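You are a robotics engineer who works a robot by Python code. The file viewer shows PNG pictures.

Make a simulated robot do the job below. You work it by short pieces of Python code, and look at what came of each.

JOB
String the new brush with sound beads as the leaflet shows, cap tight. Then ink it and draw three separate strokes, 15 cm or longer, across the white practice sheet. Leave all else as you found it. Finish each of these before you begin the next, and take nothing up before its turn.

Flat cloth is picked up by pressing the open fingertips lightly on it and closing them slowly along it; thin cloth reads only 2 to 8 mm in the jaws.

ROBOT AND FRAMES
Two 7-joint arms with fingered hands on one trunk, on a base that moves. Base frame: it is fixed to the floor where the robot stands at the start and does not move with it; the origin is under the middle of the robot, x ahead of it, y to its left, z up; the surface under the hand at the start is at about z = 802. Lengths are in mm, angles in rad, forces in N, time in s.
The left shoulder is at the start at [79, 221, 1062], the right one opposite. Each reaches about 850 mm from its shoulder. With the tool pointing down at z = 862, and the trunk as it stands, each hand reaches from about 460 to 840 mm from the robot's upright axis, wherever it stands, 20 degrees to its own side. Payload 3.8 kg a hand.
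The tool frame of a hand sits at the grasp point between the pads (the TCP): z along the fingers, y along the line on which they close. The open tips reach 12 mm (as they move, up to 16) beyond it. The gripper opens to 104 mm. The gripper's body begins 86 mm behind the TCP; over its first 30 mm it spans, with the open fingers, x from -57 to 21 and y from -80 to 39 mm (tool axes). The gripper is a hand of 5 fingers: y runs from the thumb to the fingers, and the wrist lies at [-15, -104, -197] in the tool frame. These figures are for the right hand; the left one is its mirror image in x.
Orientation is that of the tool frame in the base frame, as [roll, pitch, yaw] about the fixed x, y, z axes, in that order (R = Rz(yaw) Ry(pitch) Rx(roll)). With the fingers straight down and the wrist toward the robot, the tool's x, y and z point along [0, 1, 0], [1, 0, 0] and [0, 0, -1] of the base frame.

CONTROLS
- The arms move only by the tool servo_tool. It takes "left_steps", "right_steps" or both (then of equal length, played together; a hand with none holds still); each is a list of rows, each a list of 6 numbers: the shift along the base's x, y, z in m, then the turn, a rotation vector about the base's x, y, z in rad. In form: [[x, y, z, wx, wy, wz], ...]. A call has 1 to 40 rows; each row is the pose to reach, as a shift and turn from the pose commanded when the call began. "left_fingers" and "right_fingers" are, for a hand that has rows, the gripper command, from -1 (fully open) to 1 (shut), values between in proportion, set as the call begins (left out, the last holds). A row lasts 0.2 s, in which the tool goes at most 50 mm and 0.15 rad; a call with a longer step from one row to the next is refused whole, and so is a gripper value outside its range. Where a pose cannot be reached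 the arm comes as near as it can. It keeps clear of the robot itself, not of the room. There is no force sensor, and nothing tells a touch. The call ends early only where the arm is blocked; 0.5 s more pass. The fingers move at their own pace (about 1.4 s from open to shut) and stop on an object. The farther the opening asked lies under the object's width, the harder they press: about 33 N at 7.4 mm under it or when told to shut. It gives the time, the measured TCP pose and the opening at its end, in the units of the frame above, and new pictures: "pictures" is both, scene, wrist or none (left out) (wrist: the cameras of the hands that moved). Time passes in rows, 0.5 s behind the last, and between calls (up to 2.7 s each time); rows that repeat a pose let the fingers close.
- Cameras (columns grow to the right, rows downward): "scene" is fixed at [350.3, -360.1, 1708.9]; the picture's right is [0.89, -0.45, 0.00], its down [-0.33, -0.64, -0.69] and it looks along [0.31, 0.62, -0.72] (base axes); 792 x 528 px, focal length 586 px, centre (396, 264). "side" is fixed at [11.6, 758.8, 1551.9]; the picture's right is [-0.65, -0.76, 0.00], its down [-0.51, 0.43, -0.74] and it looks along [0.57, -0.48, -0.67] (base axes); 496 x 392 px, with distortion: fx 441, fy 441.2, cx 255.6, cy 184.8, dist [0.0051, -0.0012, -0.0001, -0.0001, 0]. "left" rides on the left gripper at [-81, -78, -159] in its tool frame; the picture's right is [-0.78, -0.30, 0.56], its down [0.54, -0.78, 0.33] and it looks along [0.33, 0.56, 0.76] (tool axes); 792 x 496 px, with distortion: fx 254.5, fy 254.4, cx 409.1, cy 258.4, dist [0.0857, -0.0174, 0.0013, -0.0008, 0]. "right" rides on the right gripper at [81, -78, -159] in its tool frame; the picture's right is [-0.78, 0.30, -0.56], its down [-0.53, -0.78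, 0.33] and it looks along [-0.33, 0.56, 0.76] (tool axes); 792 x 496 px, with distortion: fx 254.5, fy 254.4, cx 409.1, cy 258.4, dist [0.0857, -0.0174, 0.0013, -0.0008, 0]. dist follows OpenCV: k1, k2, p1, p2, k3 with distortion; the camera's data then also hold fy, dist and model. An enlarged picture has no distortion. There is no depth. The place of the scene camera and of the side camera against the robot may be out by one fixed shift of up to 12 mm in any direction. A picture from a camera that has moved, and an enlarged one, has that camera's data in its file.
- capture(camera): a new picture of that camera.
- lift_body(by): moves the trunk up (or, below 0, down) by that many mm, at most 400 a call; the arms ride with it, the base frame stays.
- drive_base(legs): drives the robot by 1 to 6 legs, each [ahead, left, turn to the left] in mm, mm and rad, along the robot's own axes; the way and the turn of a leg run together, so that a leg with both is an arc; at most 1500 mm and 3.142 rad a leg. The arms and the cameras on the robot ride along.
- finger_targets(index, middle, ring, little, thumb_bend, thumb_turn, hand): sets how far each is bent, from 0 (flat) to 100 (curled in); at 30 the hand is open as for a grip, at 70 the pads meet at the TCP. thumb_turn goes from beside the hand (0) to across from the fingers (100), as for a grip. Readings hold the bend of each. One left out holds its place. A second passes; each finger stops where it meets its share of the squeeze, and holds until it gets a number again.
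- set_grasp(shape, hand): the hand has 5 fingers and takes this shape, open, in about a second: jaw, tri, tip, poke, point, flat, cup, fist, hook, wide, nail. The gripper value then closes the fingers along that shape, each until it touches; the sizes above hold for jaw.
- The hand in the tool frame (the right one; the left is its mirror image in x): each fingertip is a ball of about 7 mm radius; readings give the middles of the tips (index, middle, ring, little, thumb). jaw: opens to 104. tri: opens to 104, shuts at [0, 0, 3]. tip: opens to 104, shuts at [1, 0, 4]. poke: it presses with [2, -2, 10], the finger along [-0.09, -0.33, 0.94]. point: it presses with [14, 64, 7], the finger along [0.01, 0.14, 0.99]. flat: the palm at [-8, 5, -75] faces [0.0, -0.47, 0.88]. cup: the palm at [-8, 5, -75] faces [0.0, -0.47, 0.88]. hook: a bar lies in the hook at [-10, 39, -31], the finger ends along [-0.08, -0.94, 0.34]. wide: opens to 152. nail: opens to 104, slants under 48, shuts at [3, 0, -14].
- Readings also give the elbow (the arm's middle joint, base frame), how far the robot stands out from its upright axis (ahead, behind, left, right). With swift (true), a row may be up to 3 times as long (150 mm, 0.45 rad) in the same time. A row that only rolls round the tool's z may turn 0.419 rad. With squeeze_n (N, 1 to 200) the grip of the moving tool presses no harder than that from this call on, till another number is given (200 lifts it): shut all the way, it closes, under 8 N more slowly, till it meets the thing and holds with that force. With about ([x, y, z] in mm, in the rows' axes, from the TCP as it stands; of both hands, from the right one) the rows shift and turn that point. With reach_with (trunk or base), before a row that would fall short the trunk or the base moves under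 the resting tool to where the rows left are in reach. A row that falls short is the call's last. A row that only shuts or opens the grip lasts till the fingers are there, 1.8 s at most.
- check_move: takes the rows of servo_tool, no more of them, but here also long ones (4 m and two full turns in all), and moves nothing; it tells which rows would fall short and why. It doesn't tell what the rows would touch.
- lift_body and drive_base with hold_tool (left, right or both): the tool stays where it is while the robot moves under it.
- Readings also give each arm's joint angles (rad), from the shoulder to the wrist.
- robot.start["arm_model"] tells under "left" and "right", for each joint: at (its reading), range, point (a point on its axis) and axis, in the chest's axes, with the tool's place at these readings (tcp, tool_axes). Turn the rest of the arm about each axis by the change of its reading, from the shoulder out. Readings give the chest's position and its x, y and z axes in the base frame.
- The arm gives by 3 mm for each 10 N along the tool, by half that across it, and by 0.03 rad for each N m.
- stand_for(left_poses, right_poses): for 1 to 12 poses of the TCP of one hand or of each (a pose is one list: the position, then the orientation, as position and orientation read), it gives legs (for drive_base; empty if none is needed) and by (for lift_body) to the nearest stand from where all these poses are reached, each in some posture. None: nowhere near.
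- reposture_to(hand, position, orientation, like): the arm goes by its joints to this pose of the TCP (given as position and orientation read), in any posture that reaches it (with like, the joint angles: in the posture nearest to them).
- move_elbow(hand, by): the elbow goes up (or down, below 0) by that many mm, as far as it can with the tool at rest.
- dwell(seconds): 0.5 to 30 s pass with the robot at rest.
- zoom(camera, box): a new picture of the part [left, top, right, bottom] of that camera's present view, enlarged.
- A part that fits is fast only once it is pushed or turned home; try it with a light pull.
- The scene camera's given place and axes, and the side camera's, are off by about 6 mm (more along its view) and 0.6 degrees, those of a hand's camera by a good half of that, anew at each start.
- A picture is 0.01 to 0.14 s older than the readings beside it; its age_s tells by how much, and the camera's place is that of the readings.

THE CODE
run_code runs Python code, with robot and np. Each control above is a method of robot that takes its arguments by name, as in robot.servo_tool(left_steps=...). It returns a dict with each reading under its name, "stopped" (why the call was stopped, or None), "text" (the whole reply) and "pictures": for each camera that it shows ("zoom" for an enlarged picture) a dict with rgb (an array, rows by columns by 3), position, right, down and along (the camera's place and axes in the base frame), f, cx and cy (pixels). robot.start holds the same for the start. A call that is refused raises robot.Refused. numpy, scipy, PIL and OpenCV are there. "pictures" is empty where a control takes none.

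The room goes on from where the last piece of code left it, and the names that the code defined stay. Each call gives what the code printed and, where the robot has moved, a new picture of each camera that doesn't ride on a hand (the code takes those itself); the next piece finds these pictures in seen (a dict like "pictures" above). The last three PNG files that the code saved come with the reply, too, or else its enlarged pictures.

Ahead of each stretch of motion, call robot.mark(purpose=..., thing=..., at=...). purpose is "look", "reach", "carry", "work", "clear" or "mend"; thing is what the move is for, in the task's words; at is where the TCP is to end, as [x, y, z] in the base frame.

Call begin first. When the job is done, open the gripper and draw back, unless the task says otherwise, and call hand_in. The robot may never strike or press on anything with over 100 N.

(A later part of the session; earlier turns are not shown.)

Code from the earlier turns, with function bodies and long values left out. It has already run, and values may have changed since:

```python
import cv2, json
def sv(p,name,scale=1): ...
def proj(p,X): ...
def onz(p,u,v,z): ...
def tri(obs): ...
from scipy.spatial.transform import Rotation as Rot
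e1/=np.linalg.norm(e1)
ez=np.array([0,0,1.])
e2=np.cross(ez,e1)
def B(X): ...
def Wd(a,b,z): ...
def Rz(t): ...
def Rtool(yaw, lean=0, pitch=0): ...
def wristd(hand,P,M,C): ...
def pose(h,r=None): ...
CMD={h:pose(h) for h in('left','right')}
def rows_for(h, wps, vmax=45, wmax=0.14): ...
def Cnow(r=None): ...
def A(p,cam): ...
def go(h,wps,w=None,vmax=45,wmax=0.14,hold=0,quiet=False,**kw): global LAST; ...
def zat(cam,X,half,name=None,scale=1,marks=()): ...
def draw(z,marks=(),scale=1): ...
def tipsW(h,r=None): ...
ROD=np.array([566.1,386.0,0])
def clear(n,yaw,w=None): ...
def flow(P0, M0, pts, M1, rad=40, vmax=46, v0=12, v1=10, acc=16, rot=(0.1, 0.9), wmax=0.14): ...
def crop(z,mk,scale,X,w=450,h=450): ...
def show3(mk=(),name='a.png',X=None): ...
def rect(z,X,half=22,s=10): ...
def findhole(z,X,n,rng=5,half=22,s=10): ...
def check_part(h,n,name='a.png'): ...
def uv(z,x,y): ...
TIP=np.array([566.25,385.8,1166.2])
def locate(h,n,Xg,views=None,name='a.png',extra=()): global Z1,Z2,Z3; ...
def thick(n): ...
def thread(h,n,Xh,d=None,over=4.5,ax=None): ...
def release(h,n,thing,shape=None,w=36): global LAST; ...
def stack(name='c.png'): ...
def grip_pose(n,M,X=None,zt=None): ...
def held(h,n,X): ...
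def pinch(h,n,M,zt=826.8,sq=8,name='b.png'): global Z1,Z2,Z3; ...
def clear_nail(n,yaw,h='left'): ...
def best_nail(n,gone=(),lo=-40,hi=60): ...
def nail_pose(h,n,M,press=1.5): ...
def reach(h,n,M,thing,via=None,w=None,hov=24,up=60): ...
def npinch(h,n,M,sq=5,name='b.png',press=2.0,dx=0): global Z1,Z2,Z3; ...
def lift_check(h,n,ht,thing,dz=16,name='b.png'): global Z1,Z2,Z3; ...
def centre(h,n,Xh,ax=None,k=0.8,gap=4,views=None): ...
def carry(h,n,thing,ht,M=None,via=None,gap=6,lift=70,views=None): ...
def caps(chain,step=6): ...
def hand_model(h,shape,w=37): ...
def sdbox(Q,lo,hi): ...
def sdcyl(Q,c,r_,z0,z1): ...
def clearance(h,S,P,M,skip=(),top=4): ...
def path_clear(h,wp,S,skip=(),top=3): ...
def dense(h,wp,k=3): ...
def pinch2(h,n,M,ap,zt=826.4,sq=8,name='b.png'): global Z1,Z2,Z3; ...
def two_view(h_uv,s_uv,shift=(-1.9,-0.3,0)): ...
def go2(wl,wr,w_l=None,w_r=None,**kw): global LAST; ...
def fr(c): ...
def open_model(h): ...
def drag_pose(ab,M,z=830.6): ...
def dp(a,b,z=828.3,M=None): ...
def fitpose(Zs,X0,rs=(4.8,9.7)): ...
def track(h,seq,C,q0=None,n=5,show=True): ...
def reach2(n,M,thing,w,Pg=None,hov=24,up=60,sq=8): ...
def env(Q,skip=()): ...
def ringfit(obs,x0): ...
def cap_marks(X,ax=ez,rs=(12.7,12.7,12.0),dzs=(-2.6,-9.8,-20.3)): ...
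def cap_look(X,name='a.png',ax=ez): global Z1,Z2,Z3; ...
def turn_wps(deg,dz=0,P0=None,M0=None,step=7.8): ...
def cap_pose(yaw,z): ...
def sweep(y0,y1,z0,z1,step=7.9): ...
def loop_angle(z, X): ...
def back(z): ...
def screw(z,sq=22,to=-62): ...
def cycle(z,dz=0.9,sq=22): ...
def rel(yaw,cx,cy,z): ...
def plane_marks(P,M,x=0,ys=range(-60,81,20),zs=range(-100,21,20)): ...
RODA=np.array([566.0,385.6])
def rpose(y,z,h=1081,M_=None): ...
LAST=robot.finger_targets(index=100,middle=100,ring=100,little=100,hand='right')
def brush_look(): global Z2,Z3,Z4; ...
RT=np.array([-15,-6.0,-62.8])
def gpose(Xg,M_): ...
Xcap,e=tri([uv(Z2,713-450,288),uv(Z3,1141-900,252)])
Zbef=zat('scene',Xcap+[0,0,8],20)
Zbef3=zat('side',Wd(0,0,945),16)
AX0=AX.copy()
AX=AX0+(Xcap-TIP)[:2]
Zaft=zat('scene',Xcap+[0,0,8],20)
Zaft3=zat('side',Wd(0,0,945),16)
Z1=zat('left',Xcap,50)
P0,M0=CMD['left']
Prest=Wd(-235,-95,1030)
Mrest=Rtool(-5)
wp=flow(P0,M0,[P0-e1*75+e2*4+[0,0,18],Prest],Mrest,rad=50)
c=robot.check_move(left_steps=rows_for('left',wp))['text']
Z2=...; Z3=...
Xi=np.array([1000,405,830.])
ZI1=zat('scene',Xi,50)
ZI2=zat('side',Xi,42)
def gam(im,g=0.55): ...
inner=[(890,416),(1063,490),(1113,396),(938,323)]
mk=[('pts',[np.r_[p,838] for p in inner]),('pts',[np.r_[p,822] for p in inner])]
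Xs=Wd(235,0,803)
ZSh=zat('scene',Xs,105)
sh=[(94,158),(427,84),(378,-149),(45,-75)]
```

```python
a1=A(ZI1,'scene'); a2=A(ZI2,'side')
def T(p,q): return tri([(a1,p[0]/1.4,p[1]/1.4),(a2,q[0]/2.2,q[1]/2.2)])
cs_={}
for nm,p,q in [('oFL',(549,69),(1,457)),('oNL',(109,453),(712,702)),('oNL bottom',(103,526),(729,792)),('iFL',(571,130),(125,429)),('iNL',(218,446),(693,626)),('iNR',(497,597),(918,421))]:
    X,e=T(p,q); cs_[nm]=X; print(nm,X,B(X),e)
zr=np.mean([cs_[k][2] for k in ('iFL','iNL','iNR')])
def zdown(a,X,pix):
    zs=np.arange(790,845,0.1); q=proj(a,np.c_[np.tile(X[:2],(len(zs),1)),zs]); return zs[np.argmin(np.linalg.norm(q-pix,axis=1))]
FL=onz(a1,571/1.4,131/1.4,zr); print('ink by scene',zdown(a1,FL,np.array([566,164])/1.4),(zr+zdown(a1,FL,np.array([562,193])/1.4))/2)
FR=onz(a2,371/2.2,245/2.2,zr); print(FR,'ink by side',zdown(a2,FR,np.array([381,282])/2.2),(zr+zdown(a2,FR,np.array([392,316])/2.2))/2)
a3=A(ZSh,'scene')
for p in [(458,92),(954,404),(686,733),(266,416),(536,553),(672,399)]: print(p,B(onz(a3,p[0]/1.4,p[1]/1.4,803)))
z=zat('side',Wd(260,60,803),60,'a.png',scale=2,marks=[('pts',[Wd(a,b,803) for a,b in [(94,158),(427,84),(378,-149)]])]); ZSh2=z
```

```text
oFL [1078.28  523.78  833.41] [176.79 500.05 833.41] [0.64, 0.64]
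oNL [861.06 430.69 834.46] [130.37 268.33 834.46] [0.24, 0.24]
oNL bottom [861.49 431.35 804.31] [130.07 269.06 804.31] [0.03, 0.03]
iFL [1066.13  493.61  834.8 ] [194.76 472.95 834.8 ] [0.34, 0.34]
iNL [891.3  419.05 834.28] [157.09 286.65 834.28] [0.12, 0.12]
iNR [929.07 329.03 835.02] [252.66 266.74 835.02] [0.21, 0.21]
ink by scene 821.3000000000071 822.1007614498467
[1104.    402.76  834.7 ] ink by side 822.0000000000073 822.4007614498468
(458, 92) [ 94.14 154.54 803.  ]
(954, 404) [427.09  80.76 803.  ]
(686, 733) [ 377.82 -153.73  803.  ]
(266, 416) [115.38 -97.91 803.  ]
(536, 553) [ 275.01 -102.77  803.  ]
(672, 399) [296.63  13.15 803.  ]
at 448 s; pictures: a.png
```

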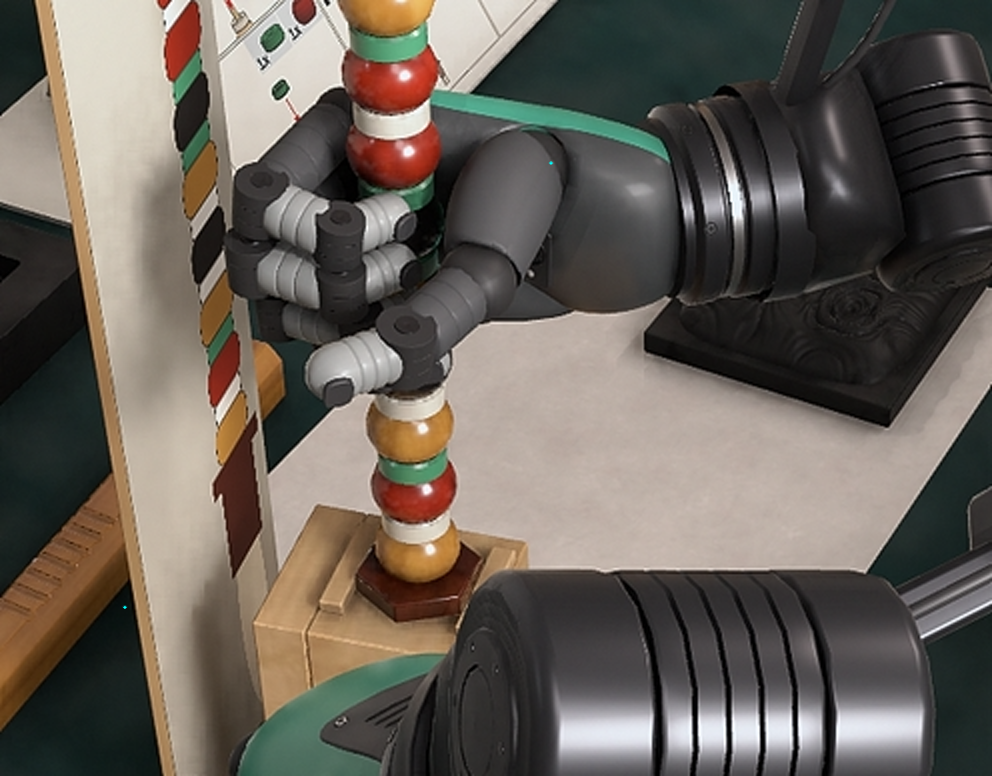

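```python
Xcap,e=tri([(A(Z2,'scene'),422,284),(A(Z3,'side'),259,183)]); print(Xcap-TIP,e)
Xcol=np.r_[565.8,385.5,944.5]; u=(Xcap-Xcol)/np.linalg.norm(Xcap-Xcol); Rc=Rot.from_rotvec(np.cross(u,ez)*0.9).as_matrix()
P0,M0=CMD['right']; P1=Xcol+Rc@(P0-Xcol); M1=Rc@M0; PH,MH=P1.copy(),M1.copy()
wp=[(P1+[0,0,5],M1,5),(P1+[0,0,14],M1,10),(P1+[0,0,54],M1,14),(P1+[0,0,60],M1,10)]
c=robot.check_move(right_steps=rows_for('right',wp+[(P1+[0,0,145],M1)]))['text']; print(c[:100])
if c.startswith('every'):
    robot.mark(purpose='carry',thing='brush',at=[947.,390.,1075.])
    go('right',wp); P,M=pose('right'); print(LAST['right_fingertips'],'orientation err',Rot.from_matrix(M@M1.T).as_rotvec()*57.3,P-CMD['right'][0])
    mk=[('pts',[np.r_[RODA,k] for k in range(820,1270,5)])]
    Z2=zat('scene',np.r_[RODA,1080],105); Z3=zat('side',np.r_[RODA,1100],80)
    sv(draw(Z2,mk,1.6)[:,300:950],'a.png'); sv(draw(Z3,mk,2.4)[:,300:900],'b.png')
```

```text
[ 2.71 -5.72 13.98] [0.26, 0.26]
every row is in reach
right fingertips at the last pose, as now bent (base frame): [[559.0, 397.0, 1
right t 450.2 B [ -62.71   25.3  1139.4 ] W [ 551.4  452.  1139.4] open 49.1 tips [5.0, -7.5, -53.9] [-0.1, -34.7, 2.9] q [1.412, 0.574, -0.932, 1.869, -2.457, 0.555, -1.047] stop None
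[[5.0, -7.5, -53.9], [-9.3, -10.4, -53.1], [-26.8, -14.2, -55.8], [-36.0, -25.4, -49.3], [-0.1, -34.7, 2.9]] orientation err [0.43 0.2  0.14] [-1.86  1.54 -0.39]
at 450 s; pictures: scene, side, a.png, b.png
```

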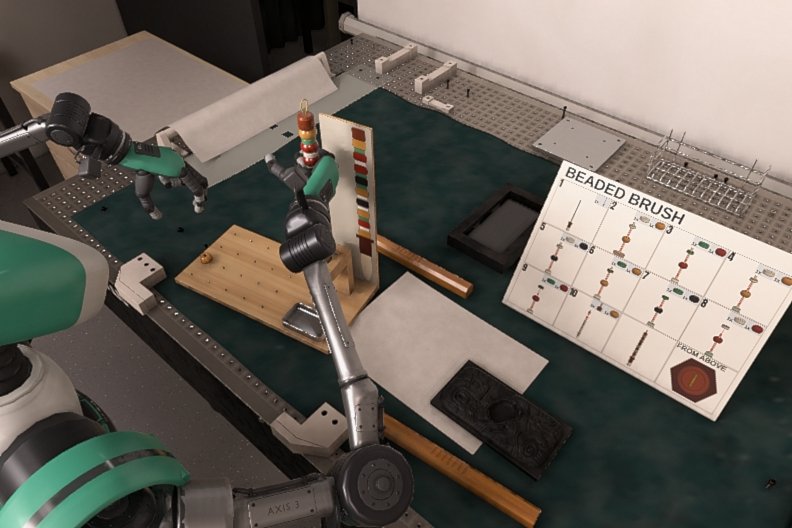

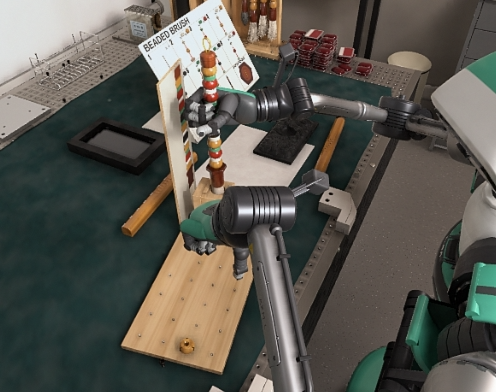

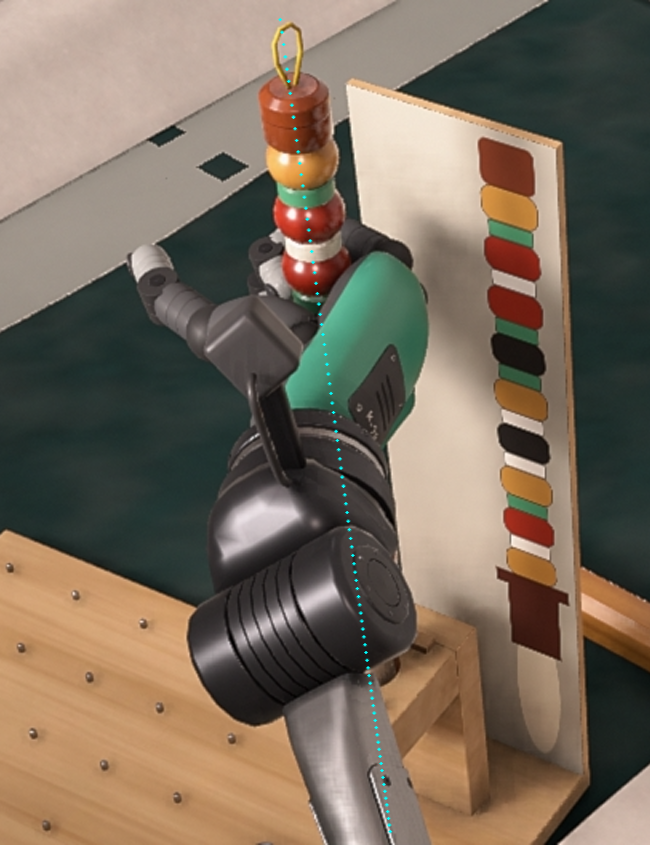

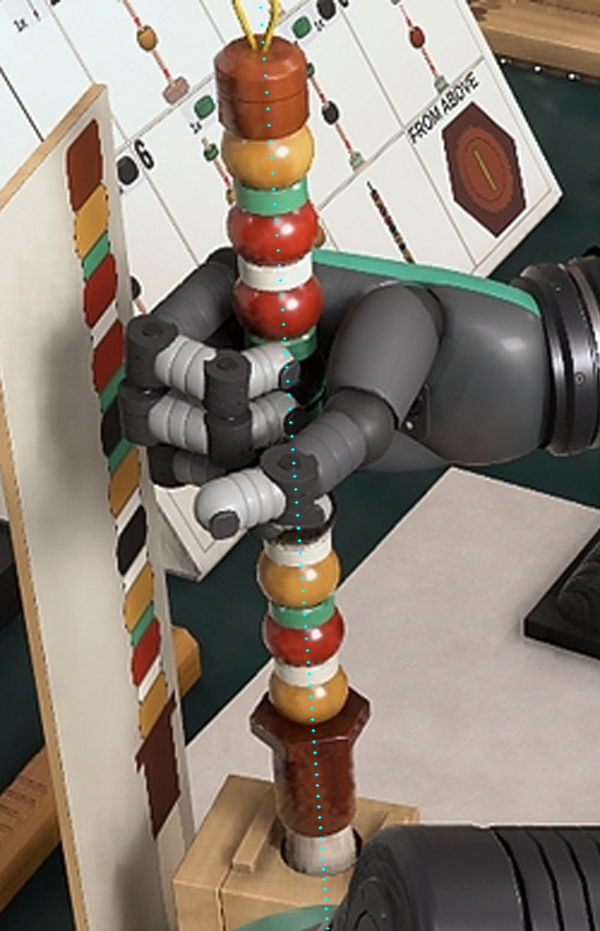

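```python
go('right',[(PH+[0,0,72],MH,12),(PH+[0,0,132],MH,20),(PH+[0,0,142],MH,10)]); P,M=pose('right'); print(LAST['right_fingertips'],'orientation err',Rot.from_matrix(M@MH.T).as_rotvec()*57.3,P-CMD['right'][0])
mk=[('pts',[np.r_[RODA,k] for k in range(935,1350,5)])]
Z2=zat('scene',np.r_[RODA,975],30); Z3=zat('side',np.r_[RODA,975],28)
Z4=zat('scene',np.r_[RODA,1320],30); Z5=zat('side',np.r_[RODA,1320],28)
sv(np.hstack([crop(Z2,mk,1.3,np.r_[RODA,975],600,680),crop(Z3,mk,1.8,np.r_[RODA,975],600,680)]),'a.png')
sv(np.hstack([crop(Z4,mk,1.3,np.r_[RODA,1320],600,680),crop(Z5,mk,1.8,np.r_[RODA,1320],600,680)]),'b.png')
Z1=zat('right',np.r_[RODA,1000],90,'c.png',marks=mk)
```

```text
right t 451.6 B [ -62.16   24.68 1220.1 ] W [ 551.2  451.2 1220.1] open 49.0 tips [5.0, -7.5, -53.9] [-0.1, -34.7, 2.9] q [1.604, 0.532, -0.906, 1.792, -2.281, 0.661, -1.098] stop None
[[5.0, -7.5, -53.9], [-9.3, -10.4, -53.1], [-26.8, -14.2, -55.8], [-36.0, -25.4, -49.3], [-0.1, -34.7, 2.9]] orientation err [0.41 0.26 0.2 ] [-2.06  0.74 -1.69]
at 452 s; pictures: scene, side, a.png, b.png, c.png
```

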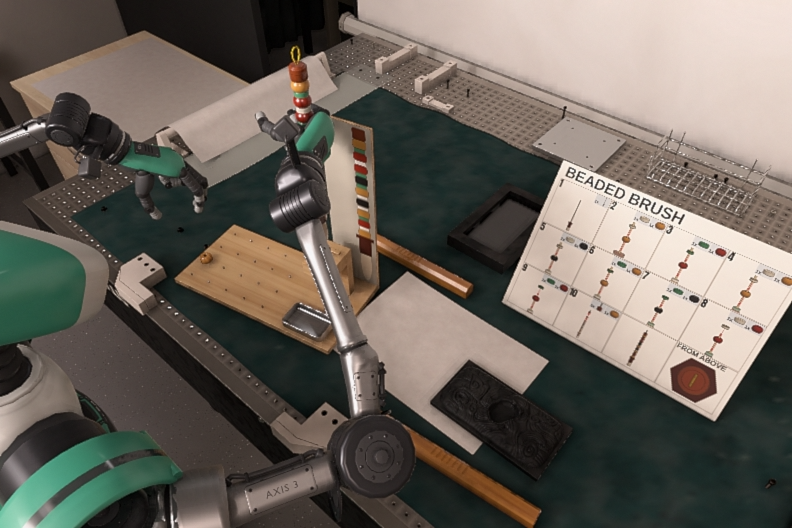

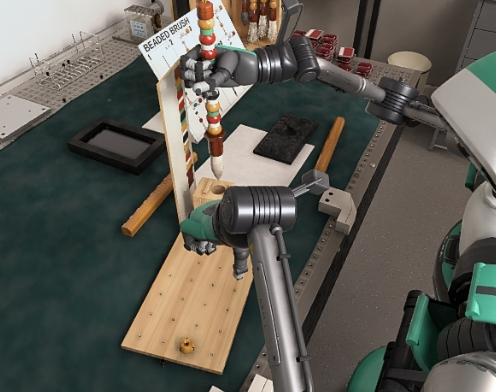

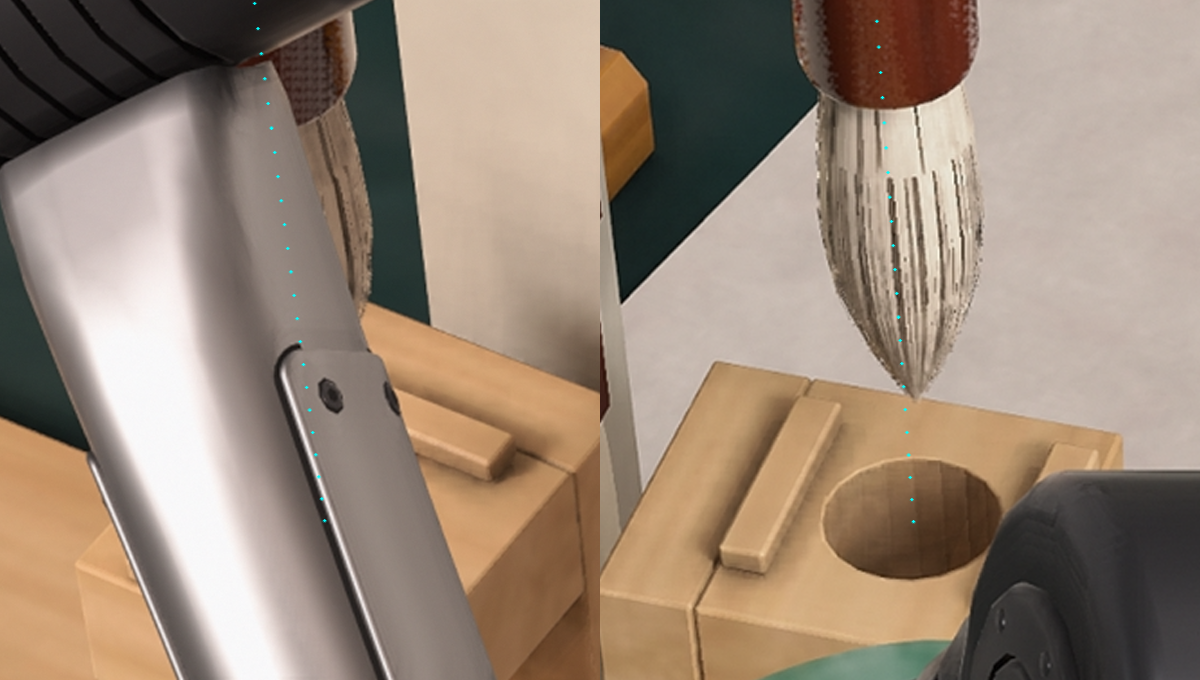

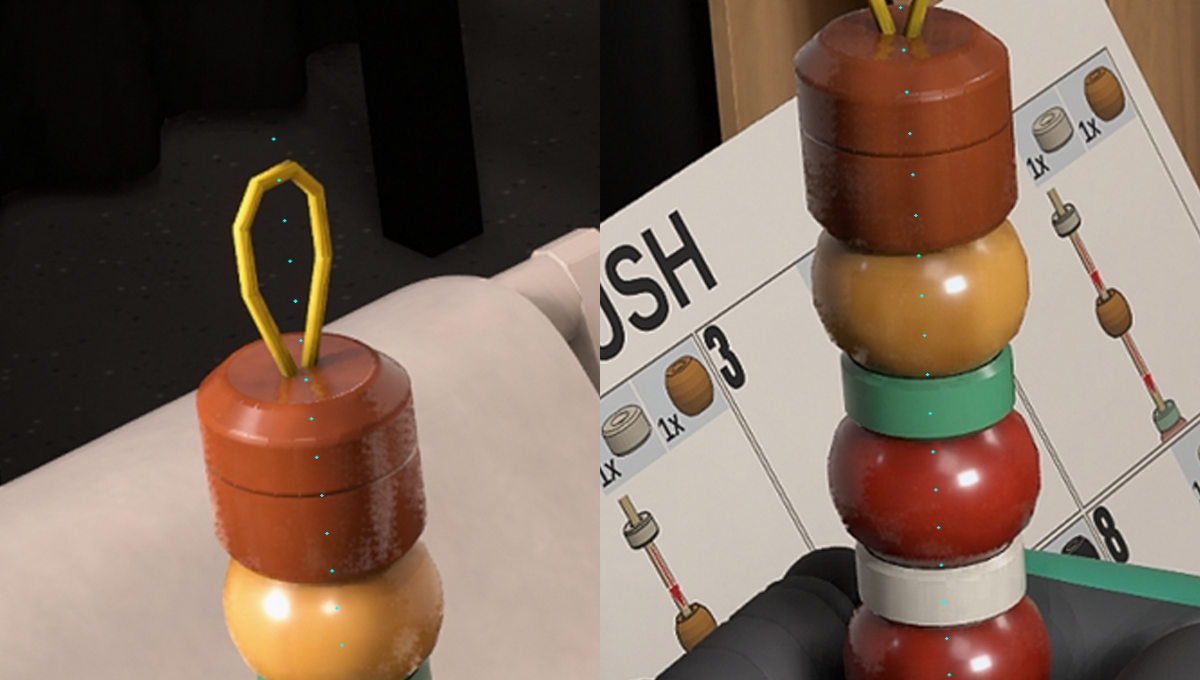

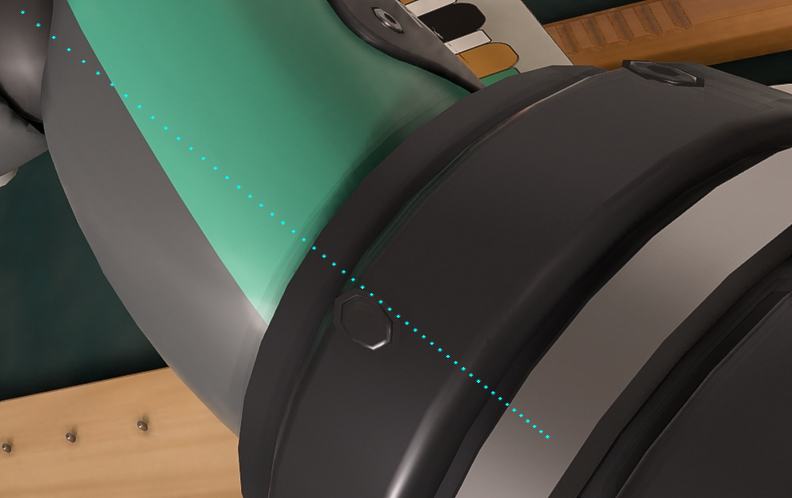

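```python
Xcap,e=tri([uv(Z4,300,370),uv(Z5,901-600,37)]); print('cap',Xcap,e)
Z1=zat('left',np.r_[RODA,965],45,'a.png',marks=[('pts',[np.r_[RODA,k] for k in range(935,1050,5)]),('ring',np.r_[RODA,936],14.2)],scale=1.3)
a,u_,v_=uv(Z3,917-600,402); print([onz(a,u_,v_,k).round(1) for k in (958,960,962,964)])
```

```text
cap [ 565.62  385.95 1316.48] [0.27, 0.27]
[array([568.1, 381.7, 958. ]), array([566.3, 383. , 960. ]), array([564.4, 384.3, 962. ]), array([562.5, 385.6, 964. ])]
at 452 s; pictures: a.png
```

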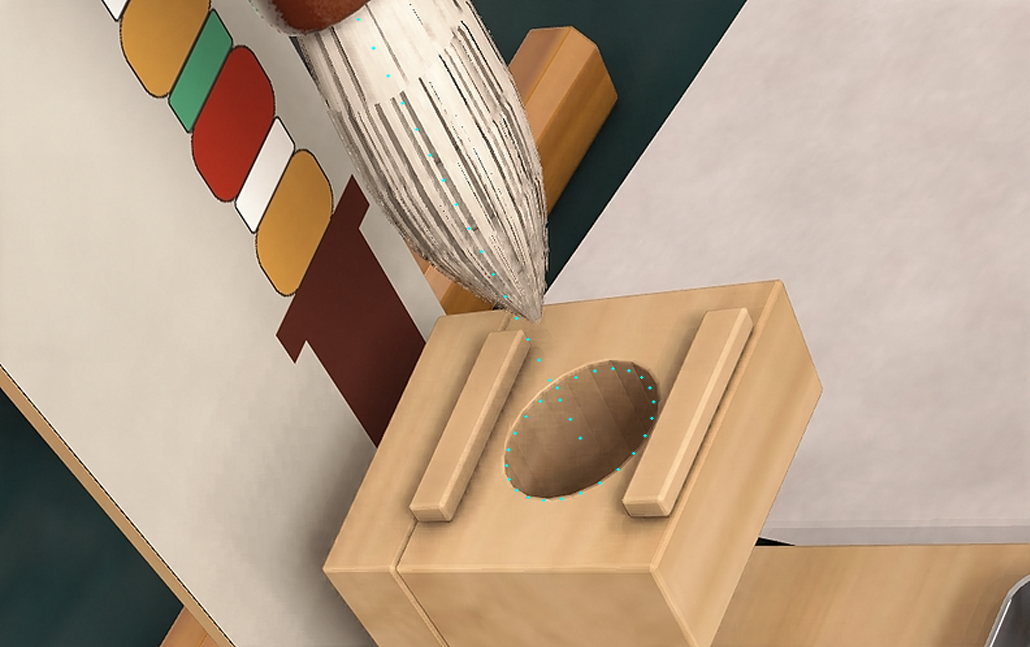

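```python
Xt,e=tri([uv(Z3,917-600,402),(A(Z1,'left'),539/1.3,326/1.3)]); print('tip',Xt,e)
Pc,Mc_=CMD['right']; TT=Mc_.T@(Xt-Pc); UT=Mc_.T@((Xcap-Xt)/np.linalg.norm(Xcap-Xt)); print(TT,UT,np.linalg.norm(Xcap-Xt))
MU=Rot.from_rotvec(np.cross(Mc_@UT,ez)).as_matrix()@Mc_     # brush upright, hand at yaw 15
def bpose(X,yaw,tilt=0,hd=29):
    # tip at X; hand heading yaw; the tip leads the top by tilt degrees toward heading hd
    k=np.array([np.sin(np.radians(hd)),-np.cos(np.radians(hd)),0]); M_=Rot.from_rotvec(k*np.radians(tilt)).as_matrix()@Rz(yaw-15)@MU
    return np.array(X,float)-M_@TT,M_
C=Cnow(); DIP=np.array([947,390,817.])
for yaw in (-25,-15,-5,5):
    print(yaw,[(t,int(wristd('right',*bpose(DIP,yaw,t),C)),int(wristd('right',*bpose(DIP+[0,0,50],yaw,t),C))) for t in (0,10,15,20,25)])
SU=np.array([0.976,-0.216]); SV=np.array([-0.213,-0.977])
def sheet(s,t,z=803): p=np.array([94.1,154.5])+s*SU+t*SV; return Wd(p[0],p[1],z)
for s in (85,135,185):
    for yaw in (0,10,20): print(s,yaw,[int(wristd('right',*bpose(sheet(s,t),yaw),C)) for t in (20,120,220)])
print(robot.stand_for(right_poses=[list(map(float,np.r_[bpose(DIP,-10)[0],Rot.from_matrix(bpose(DIP,-10)[1]).as_euler('xyz')]))])['text'])
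```

```text
tip [566.33 382.94 960.1 ] [0.13, 0.13]
[-262.64  -17.98  -62.54] [ 1.    0.05 -0.01] 356.39491047655247
-25 [(0, 706, 708), (10, 667, 666), (15, 650, 648), (20, 636, 632), (25, 625, 619)]
-15 [(0, 709, 710), (10, 670, 669), (15, 653, 651), (20, 639, 635), (25, 627, 622)]
-5 [(0, 718, 719), (10, 678, 678), (15, 662, 660), (20, 647, 644), (25, 635, 630)]
5 [(0, 732, 734), (10, 693, 692), (15, 676, 674), (20, 661, 658), (25, 648, 644)]
85 0 [521, 421, 321]
85 10 [538, 438, 338]
85 20 [560, 460, 360]
135 0 [523, 423, 324]
135 10 [542, 443, 345]
135 20 [565, 467, 369]
185 0 [529, 431, 335]
185 10 [550, 453, 358]
185 20 [575, 478, 384]
legs: [[75.0, 0.0, 0.0], [0.0, 0.0, 0.524]]
by: -100.0
at 452 s; pictures: scene, side
```

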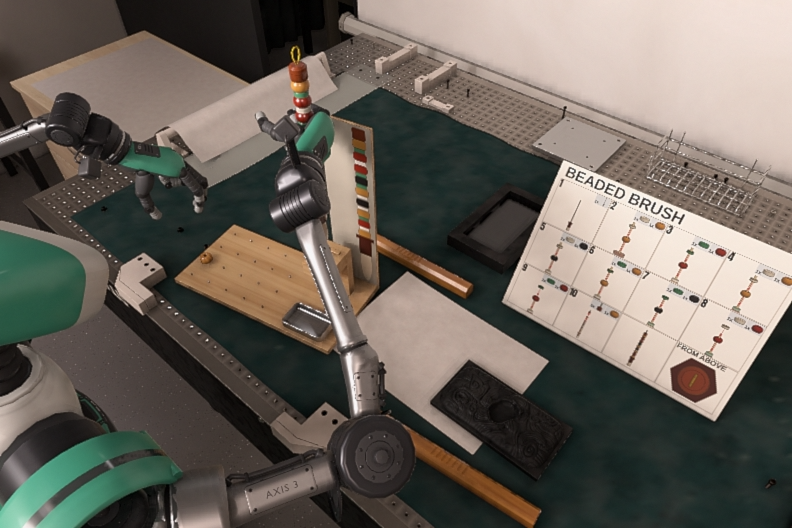

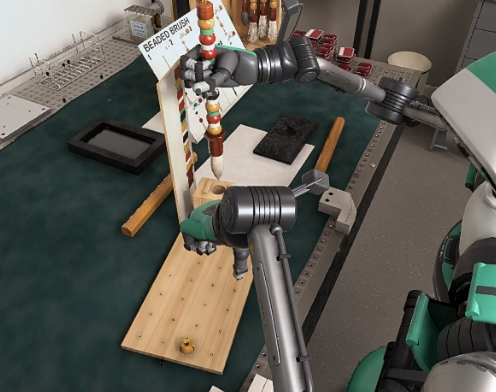

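```python
SF=hand_model('right','tip',54); SF['index']=np.array(caps([((5,-7.5,-54),7.5),((5,-6,-33),8.5),((6,24,-30),9.5),((4,30,-72),12)]))
SF['brush']=np.array(caps([(tuple(TT+UT*3),1.5),(tuple(TT+UT*20),9),(tuple(TT+UT*40),12.5),(tuple(TT+UT*110),14),(tuple(TT+UT*115),20),(tuple(TT+UT*122),13),(tuple(TT+UT*356),13),(tuple(TT+UT*380),8)]))
sx=(cs_['iFL']-cs_['iNL'])[:2]; sx/=np.linalg.norm(sx); sy=np.array([sx[1],-sx[0]])
def clr(P,M,top=3):
    out=[]
    for k,s_ in SF.items():
        W=P+s_[:,:3]@M.T; Q=np.stack([(W-ROD)@e1,(W-ROD)@e2,W[:,2]],1); r_=s_[:,3]
        D={e:d for e,d in env(Q).items() if e in('post','block','card','tray')}
        D['board']=sdbox(Q,(-312,-103,800),(65,85,818.5))
        L0,L1=np.array([298,174,804.]),np.array([325,312,1075.]); t=np.clip((Q-L0)@(L1-L0)/((L1-L0)@(L1-L0)),0,1); D['leaflet edge']=np.linalg.norm(Q-L0-t[:,None]*(L1-L0),axis=1)
        St=np.c_[(W[:,:2]-cs_['iNL'][:2])@sx,(W[:,:2]-cs_['iNL'][:2])@sy,W[:,2]]
        D['rim']=np.minimum(np.minimum(sdbox(St,(-22,-22,800),(0,120,835)),sdbox(St,(-22,-22,800),(212,0,835))),sdbox(St,(-22,97,800),(212,120,835)))
        Sh=np.c_[(Q[:,:2]-[94.1,154.5])@SU,(Q[:,:2]-[94.1,154.5])@SV,Q[:,2]]
        D['lid']=sdbox(Sh,(228,95,800),(460,225,822)); D['bar']=sdbox(Sh,(-130,-52,800),(135,-12,828))
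        for e,dd in D.items(): out.append((round(float((dd-r_).min()),1),k,e))
    return sorted(out)[:top]
def tip_path(keys,vmax=45,v0=14,v1=10,acc=14,rad=45):
    # keys: (tip, yaw, tilt); rounded polyline for the tip with the angles blended along it
    pts=[np.array(k[0],float) for k in keys]; S_=np.r_[0,np.cumsum([np.linalg.norm(b-a) for a,b in zip(pts[:-1],pts[1:])])]
    while True:
        w=flow(pts[0],np.eye(3),pts[1:],np.eye(3),rad=rad,vmax=vmax,v0=min(v0,vmax),v1=min(v1,vmax),acc=acc); X=np.array([pts[0]]+[x[0] for x in w]); d=np.r_[0,np.cumsum(np.linalg.norm(np.diff(X,axis=0),axis=1))]; f=d[1:]/d[-1]*S_[-1]
        out=[(*bpose(x,np.interp(s_,S_,[k[1] for k in keys]),np.interp(s_,S_,[k[2] for k in keys])),50) for x,s_ in zip(X[1:],f)]
        ok=all(np.linalg.norm(b[0]-a[0])<49 and np.linalg.norm(Rot.from_matrix(b[1]@a[1].T).as_rotvec())<0.138 for a,b in zip(out[:-1],out[1:]))
        if ok: return out
        vmax-=2
def path_clr(wp): return sorted((clr(P,M,1)[0]+(i,)) for i,(P,M) in enumerate(dense('right',wp,2)))[:4]
DIP=np.r_[(cs_['iNL'][:2]+cs_['iNR'][:2])/2+sx*32,816.]; print(DIP)
keys=[(Xt,15,0),(Wd(165,-5,965),8,0),(DIP+[-25,-12,75],-14,27),(DIP+[-4,-2,26],-15,29)]
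wp=tip_path(keys); print(len(wp),path_clr(wp),clr(*bpose(DIP,-15,29)))
print(robot.check_move(right_steps=rows_for('right',wp+[bpose(DIP,-15,29)]))['text'][:400])
track('right',[(str(i),wp[i][0],wp[i][1]) for i in range(2,len(wp),3)]+[('dip',*bpose(DIP,-15,29))],C,n=2);
```

```text
[939.62 386.6  816.  ]
14 [(20.8, 'brush', 'block', 0), (21.0, 'brush', 'block', 1), (21.2, 'brush', 'rim', 27), (21.4, 'brush', 'block', 2)] [(7.3, 'brush', 'rim'), (85.5, 'brush', 'leaflet edge'), (88.8, 'brush', 'bar')]
every row is in reach
right fingertips at the last pose, as now bent (base frame): [[825.0, 336.0, 1054.0], [829.0, 342.0, 1040.0], [833.0, 343.0, 1024.0], [830.0, 355.0, 1013.0], [814.0, 399.0, 1057.0]]
2 431 err 0.0 [ 1.59  0.73 -0.87  1.81 -2.1   0.61 -1.22] margin 0.7 elbow [ 462.  -99. 1030.]
5 462 err 0.0 [ 1.54  0.81 -0.87  1.67 -2.06  0.44 -1.37] margin 0.8 elbow [ 454. -123. 1023.]
8 514 err 0.0 [ 1.32  0.49 -0.64  1.39 -2.55  0.22 -1.4 ] margin 0.31 elbow [454. -41. 959.]
11 587 err 0.0 [ 1.34  0.2  -0.57  0.87 -2.61 -0.25 -1.62] margin 0.25 elbow [446.  40. 954.]
dip 613 err 0.0 [ 1.42  0.14 -0.74  0.55 -2.54 -0.51 -1.57] margin 0.32 elbow [446.  63. 970.]
at 452 s; pictures: scene, side
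```

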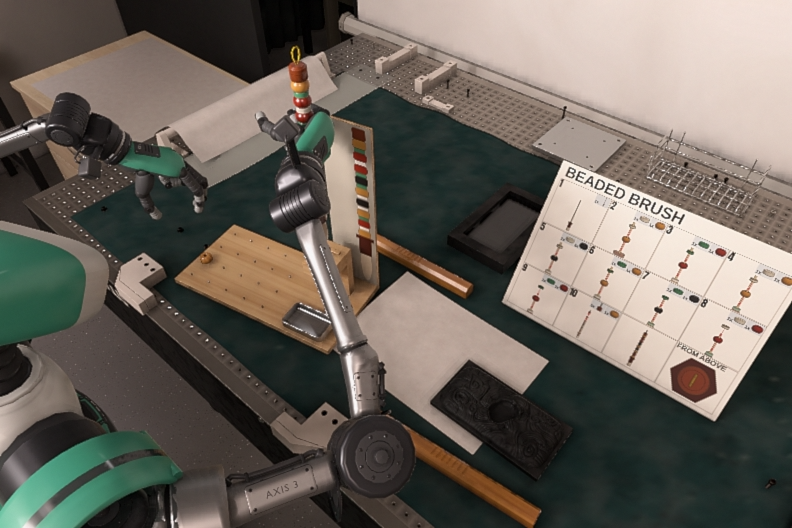

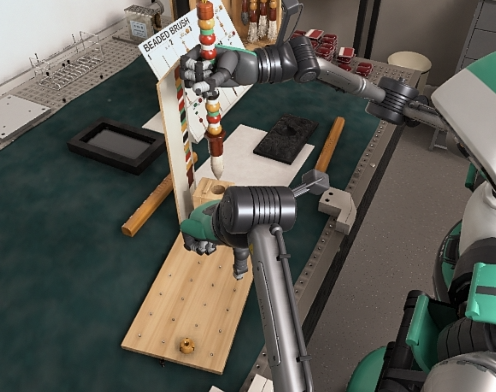

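```python
robot.mark(purpose='carry',thing='brush to the ink',at=[float(x) for x in bpose(DIP,-15,29)[0]])
go('right',wp); P,M=pose('right'); print(LAST['right_fingertips'],P-CMD['right'][0])
def tip_look(name='a.png',g=0.7,half=26):
    global Z2,Z3
    P,M=CMD['right']; X=P+M@TT; mk=[('pts',[P+M@(TT+UT*k) for k in (0,10,20,30,40)])]
    Z2=zat('scene',X+[0,0,10],half); Z3=zat('side',X+[0,0,10],half*0.85)
    sv(gam(np.hstack([crop(Z2,mk,1.3,X+[0,0,10],640,640),crop(Z3,mk,1.75,X+[0,0,10],640,640)]),g),name)
tip_look()
```

```text
right t 455.0 B [ 156.85  223.22 1096.8 ] W [ 838.9  383.3 1096.8] open 54.0 tips [4.9, -5.6, -57.1] [0.4, -38.1, 2.7] q [1.401, 0.197, -0.738, 0.709, -2.423, -0.415, -1.676] stop None
[[4.9, -5.6, -57.1], [-10.7, -7.6, -57.3], [-28.7, -10.1, -57.8], [-33.9, -25.7, -52.5], [0.4, -38.1, 2.7]] [-1.86  0.53  1.4 ]
at 457 s; pictures: scene, side, a.png
```

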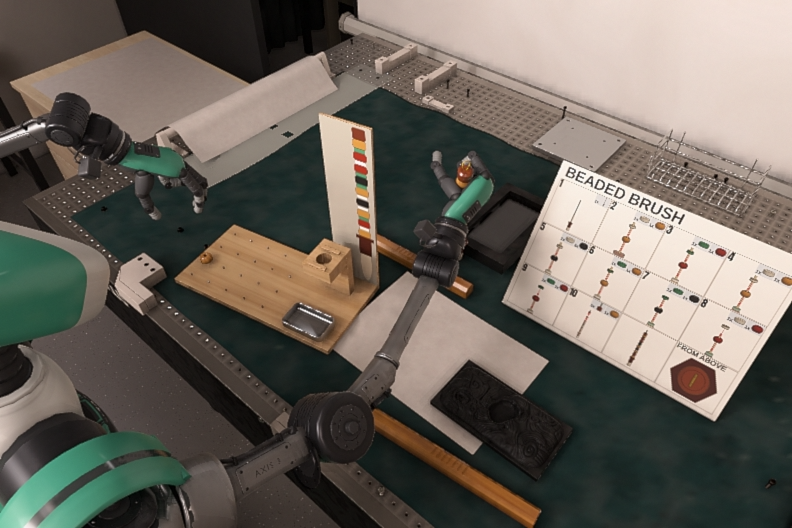

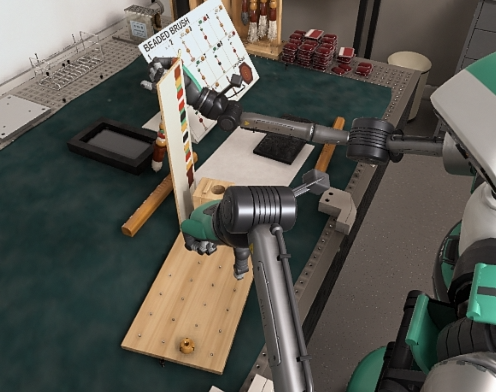

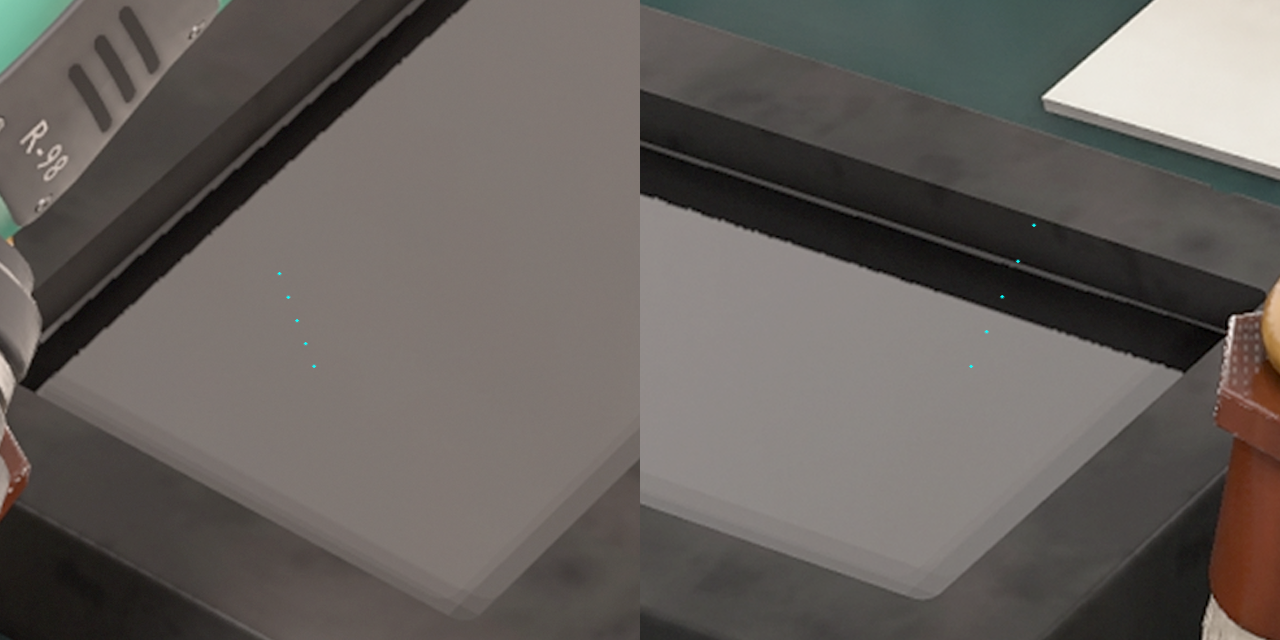

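```python
P,M=pose('right'); G_=P+M@RT
Z2=zat('scene',G_-[0,0,50],60); Z3=zat('side',G_-[0,0,110],75); Z4=zat('right',G_,150)
sv(draw(Z2,[('ball',t,7) for t in tipsW('right')],1.4),'a.png'); sv(draw(Z3,[],2.2),'b.png'); sv(draw(Z4,[('pts',[P+M@(TT+UT*k) for k in range(200,380,10)])],1.3),'c.png'); print(LAST['right_bend'])
```

```text
[100.0, 99.0, 97.0, 92.0, 37.0, 100.0]
at 463 s; pictures: a.png, b.png, c.png
```

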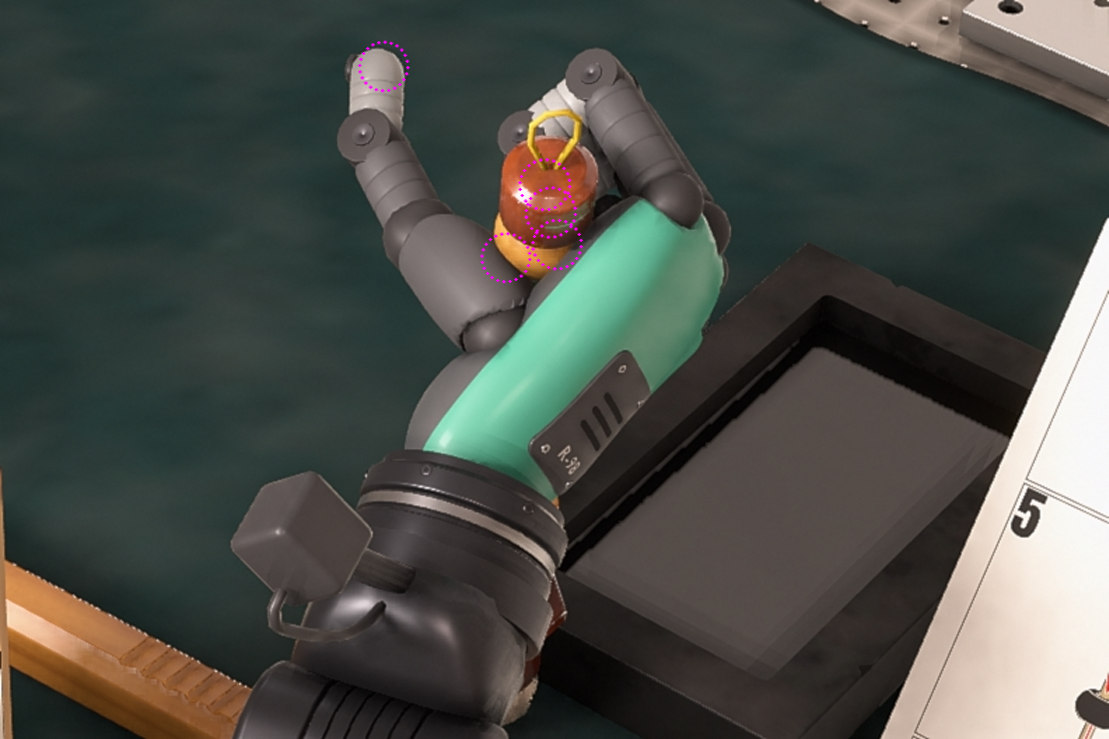

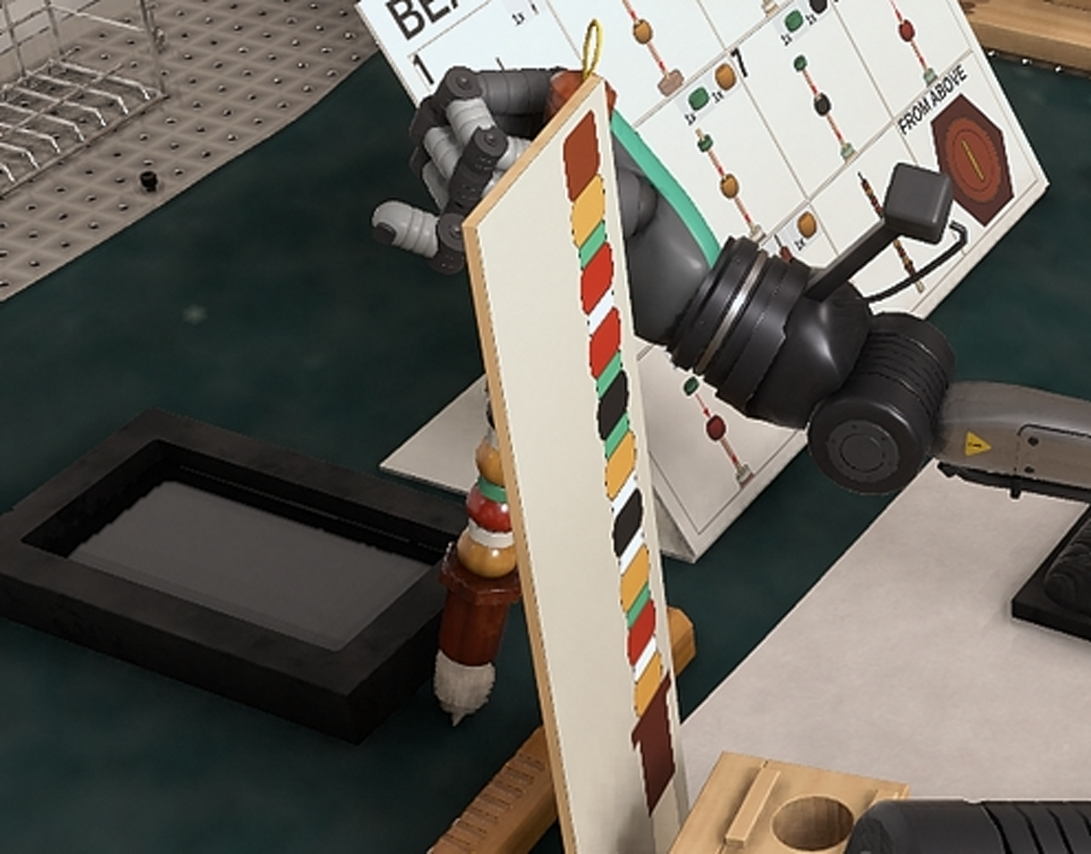

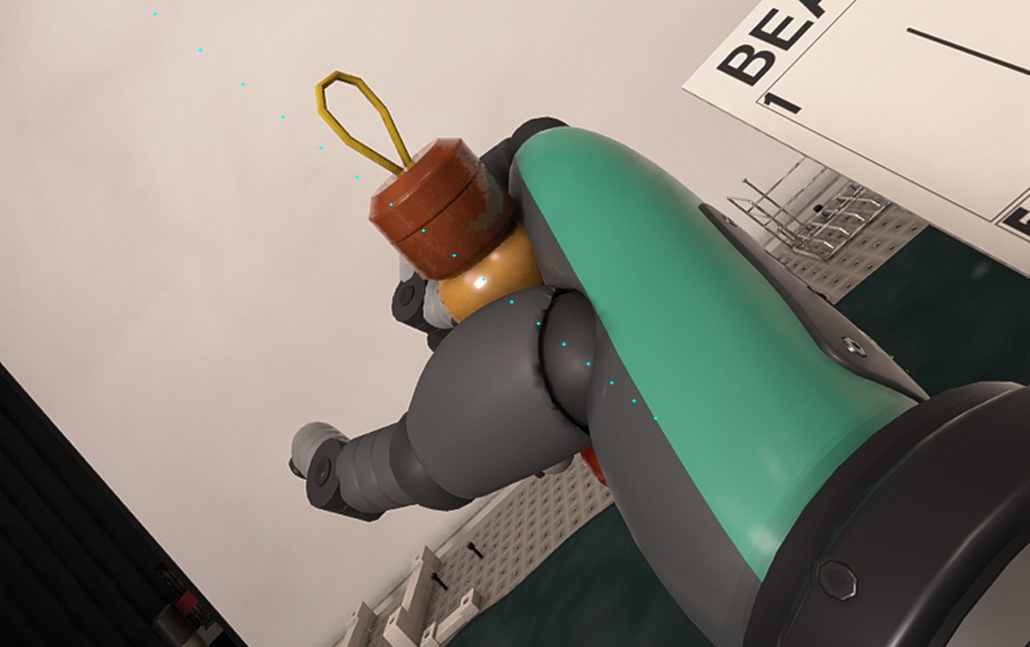

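```python
Xcap,e=tri([(A(Z2,'scene'),553/1.4,168/1.4),(A(Z4,'right'),404/1.3,169/1.3)]); print('cap top',Xcap,e,M.T@(Xcap-P))
aD=A(Z3,'side')
print('cap by side',tri([(A(Z2,'scene'),553/1.4,168/1.4),(aD,590/2.2,76/2.2)]))
for zz in (795,803,810): print('tip on',zz,onz(aD,455/2.2,724/2.2,zz))
# line through the cap that fits collar (482,574) in the side view at 236 mm
def onsphere(a,u,v,Cc,R_):
    d=onz(a,u,v,800)-a['position']; d/=np.linalg.norm(d); o=a['position']-Cc; b=o@d; disc=b*b-(o@o-R_*R_)
    return [a['position']+d*(-b+s*np.sqrt(disc)) for s in (-1,1)]
for Xk in onsphere(aD,485/2.2,565/2.2,Xcap,236): u=(Xcap-Xk)/236; print('collar',Xk,'axis',u,'tip',Xcap-u*356,'in tool',M.T@u)
Z3b=robot.zoom(camera='side',box=[125,120,195,180])['pictures']['zoom']; Z3b['cam']='side'; sv(gam(cv2.resize(Z3b['rgb'],None,fx=2,fy=2),0.7),'a.png')
```

```text
cap top [ 806.02  305.68 1107.76] [0.4, 0.4] [ 41.04   0.34 -74.45]
cap by side (array([ 803.24,  301.97, 1112.06]), [0.52, 0.52])
tip on 795 [855.95 385.21 795.  ]
tip on 803 [847.04 389.22 803.  ]
tip on 810 [839.24 392.74 810.  ]
collar [ 638.91  461.3  1048.17] axis [ 0.71 -0.66  0.25] tip [ 553.94  540.44 1017.87] in tool [ 0.03  0.92 -0.39]
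collar [845.42 361.22 881.8 ] axis [-0.17 -0.24  0.96] tip [865.45 389.46 766.91] in tool [0.95 0.31 0.06]
at 467 s; pictures: a.png
```

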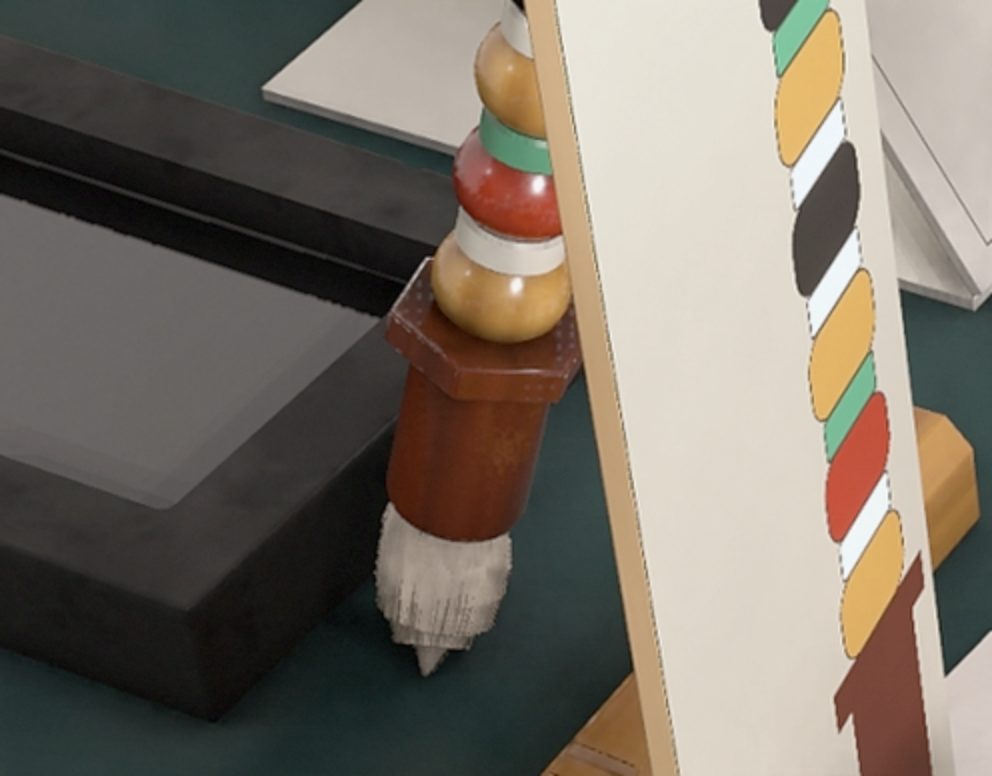

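```python
TP=np.array([847.,389.,803.]); Xcap0=np.array([805,304,1109.5])
robot.mark(purpose='mend',thing='brush',at=[float(x) for x in CMD['right'][0]])
Pb=pose('right')[0].copy()
r=LAST=robot.drive_base(legs=[[70.,0.,0.]],hold_tool='right'); print(r['text'])
print('hand moved',pose('right')[0]-Pb)
Z2=zat('scene',np.array([825,345,1000.]),75); Z3=zat('side',np.array([830,355,950.]),75); Z4=zat('right',pose('right')[0]+pose('right')[1]@RT,150)
sv(draw(Z2,[],1.3),'a.png'); sv(gam(draw(Z3,[('ring',TP,3)],2),0.8),'b.png'); sv(Z4['rgb'],'c.png')
```

```text
clock: 471.1
left_position: [421.4, 551.6, 1031.9]
left_orientation: [-3.141, 0.0, 1.481]
left_opening: 55.1
left_shape: tri
left_bend: [48.0, 49.0, 95.0, 96.0, 49.0, 100.0]
left_fingertips: [[-9.4, 35.0, 5.0], [8.7, 34.2, 3.6], [25.0, -6.7, -55.3], [35.7, -7.2, -61.8], [-0.2, -35.9, 3.3]]
left_joint angles: [2.25, 1.382, -1.464, 2.211, 1.71, -1.346, 0.414]
left_elbow: [42.3, 703.4, 1097.3]
right_position: [840.5, 383.4, 1096.0]
right_orientation: [0.876, -1.035, -2.721]
right_opening: 53.8
right_shape: fingers
right_bend: [100.0, 99.0, 97.0, 92.0, 39.0, 100.0]
right_fingertips: [[4.9, -5.6, -57.1], [-9.9, -6.6, -56.2], [-28.7, -10.1, -57.8], [-33.9, -25.7, -52.5], [1.3, -39.0, 3.3]]
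right_joint angles: [1.049, 0.243, -0.428, 1.278, -2.361, -0.15, -2.0]
right_elbow: [477.2, 37.6, 881.2]
trunk travel left (down, up): [-150.0, 307.0]
robot x, y, heading: [87.8, 178.7, 0.389]
stands out: [796.0, 373.0, 570.0, 350.0]
chest position: [127.5, 194.9, 1071.7]
chest axes: [[0.898, 0.3667, -0.2432], [-0.378, 0.9258, 0.0], [0.2252, 0.092, 0.97]]
stopped in leg 1: the robot was blocked; the commanded pose is now the measured one
hand moved [ 1.6  0.1 -0.8]
at 475 s; pictures: scene, side, a.png, b.png, c.png
```

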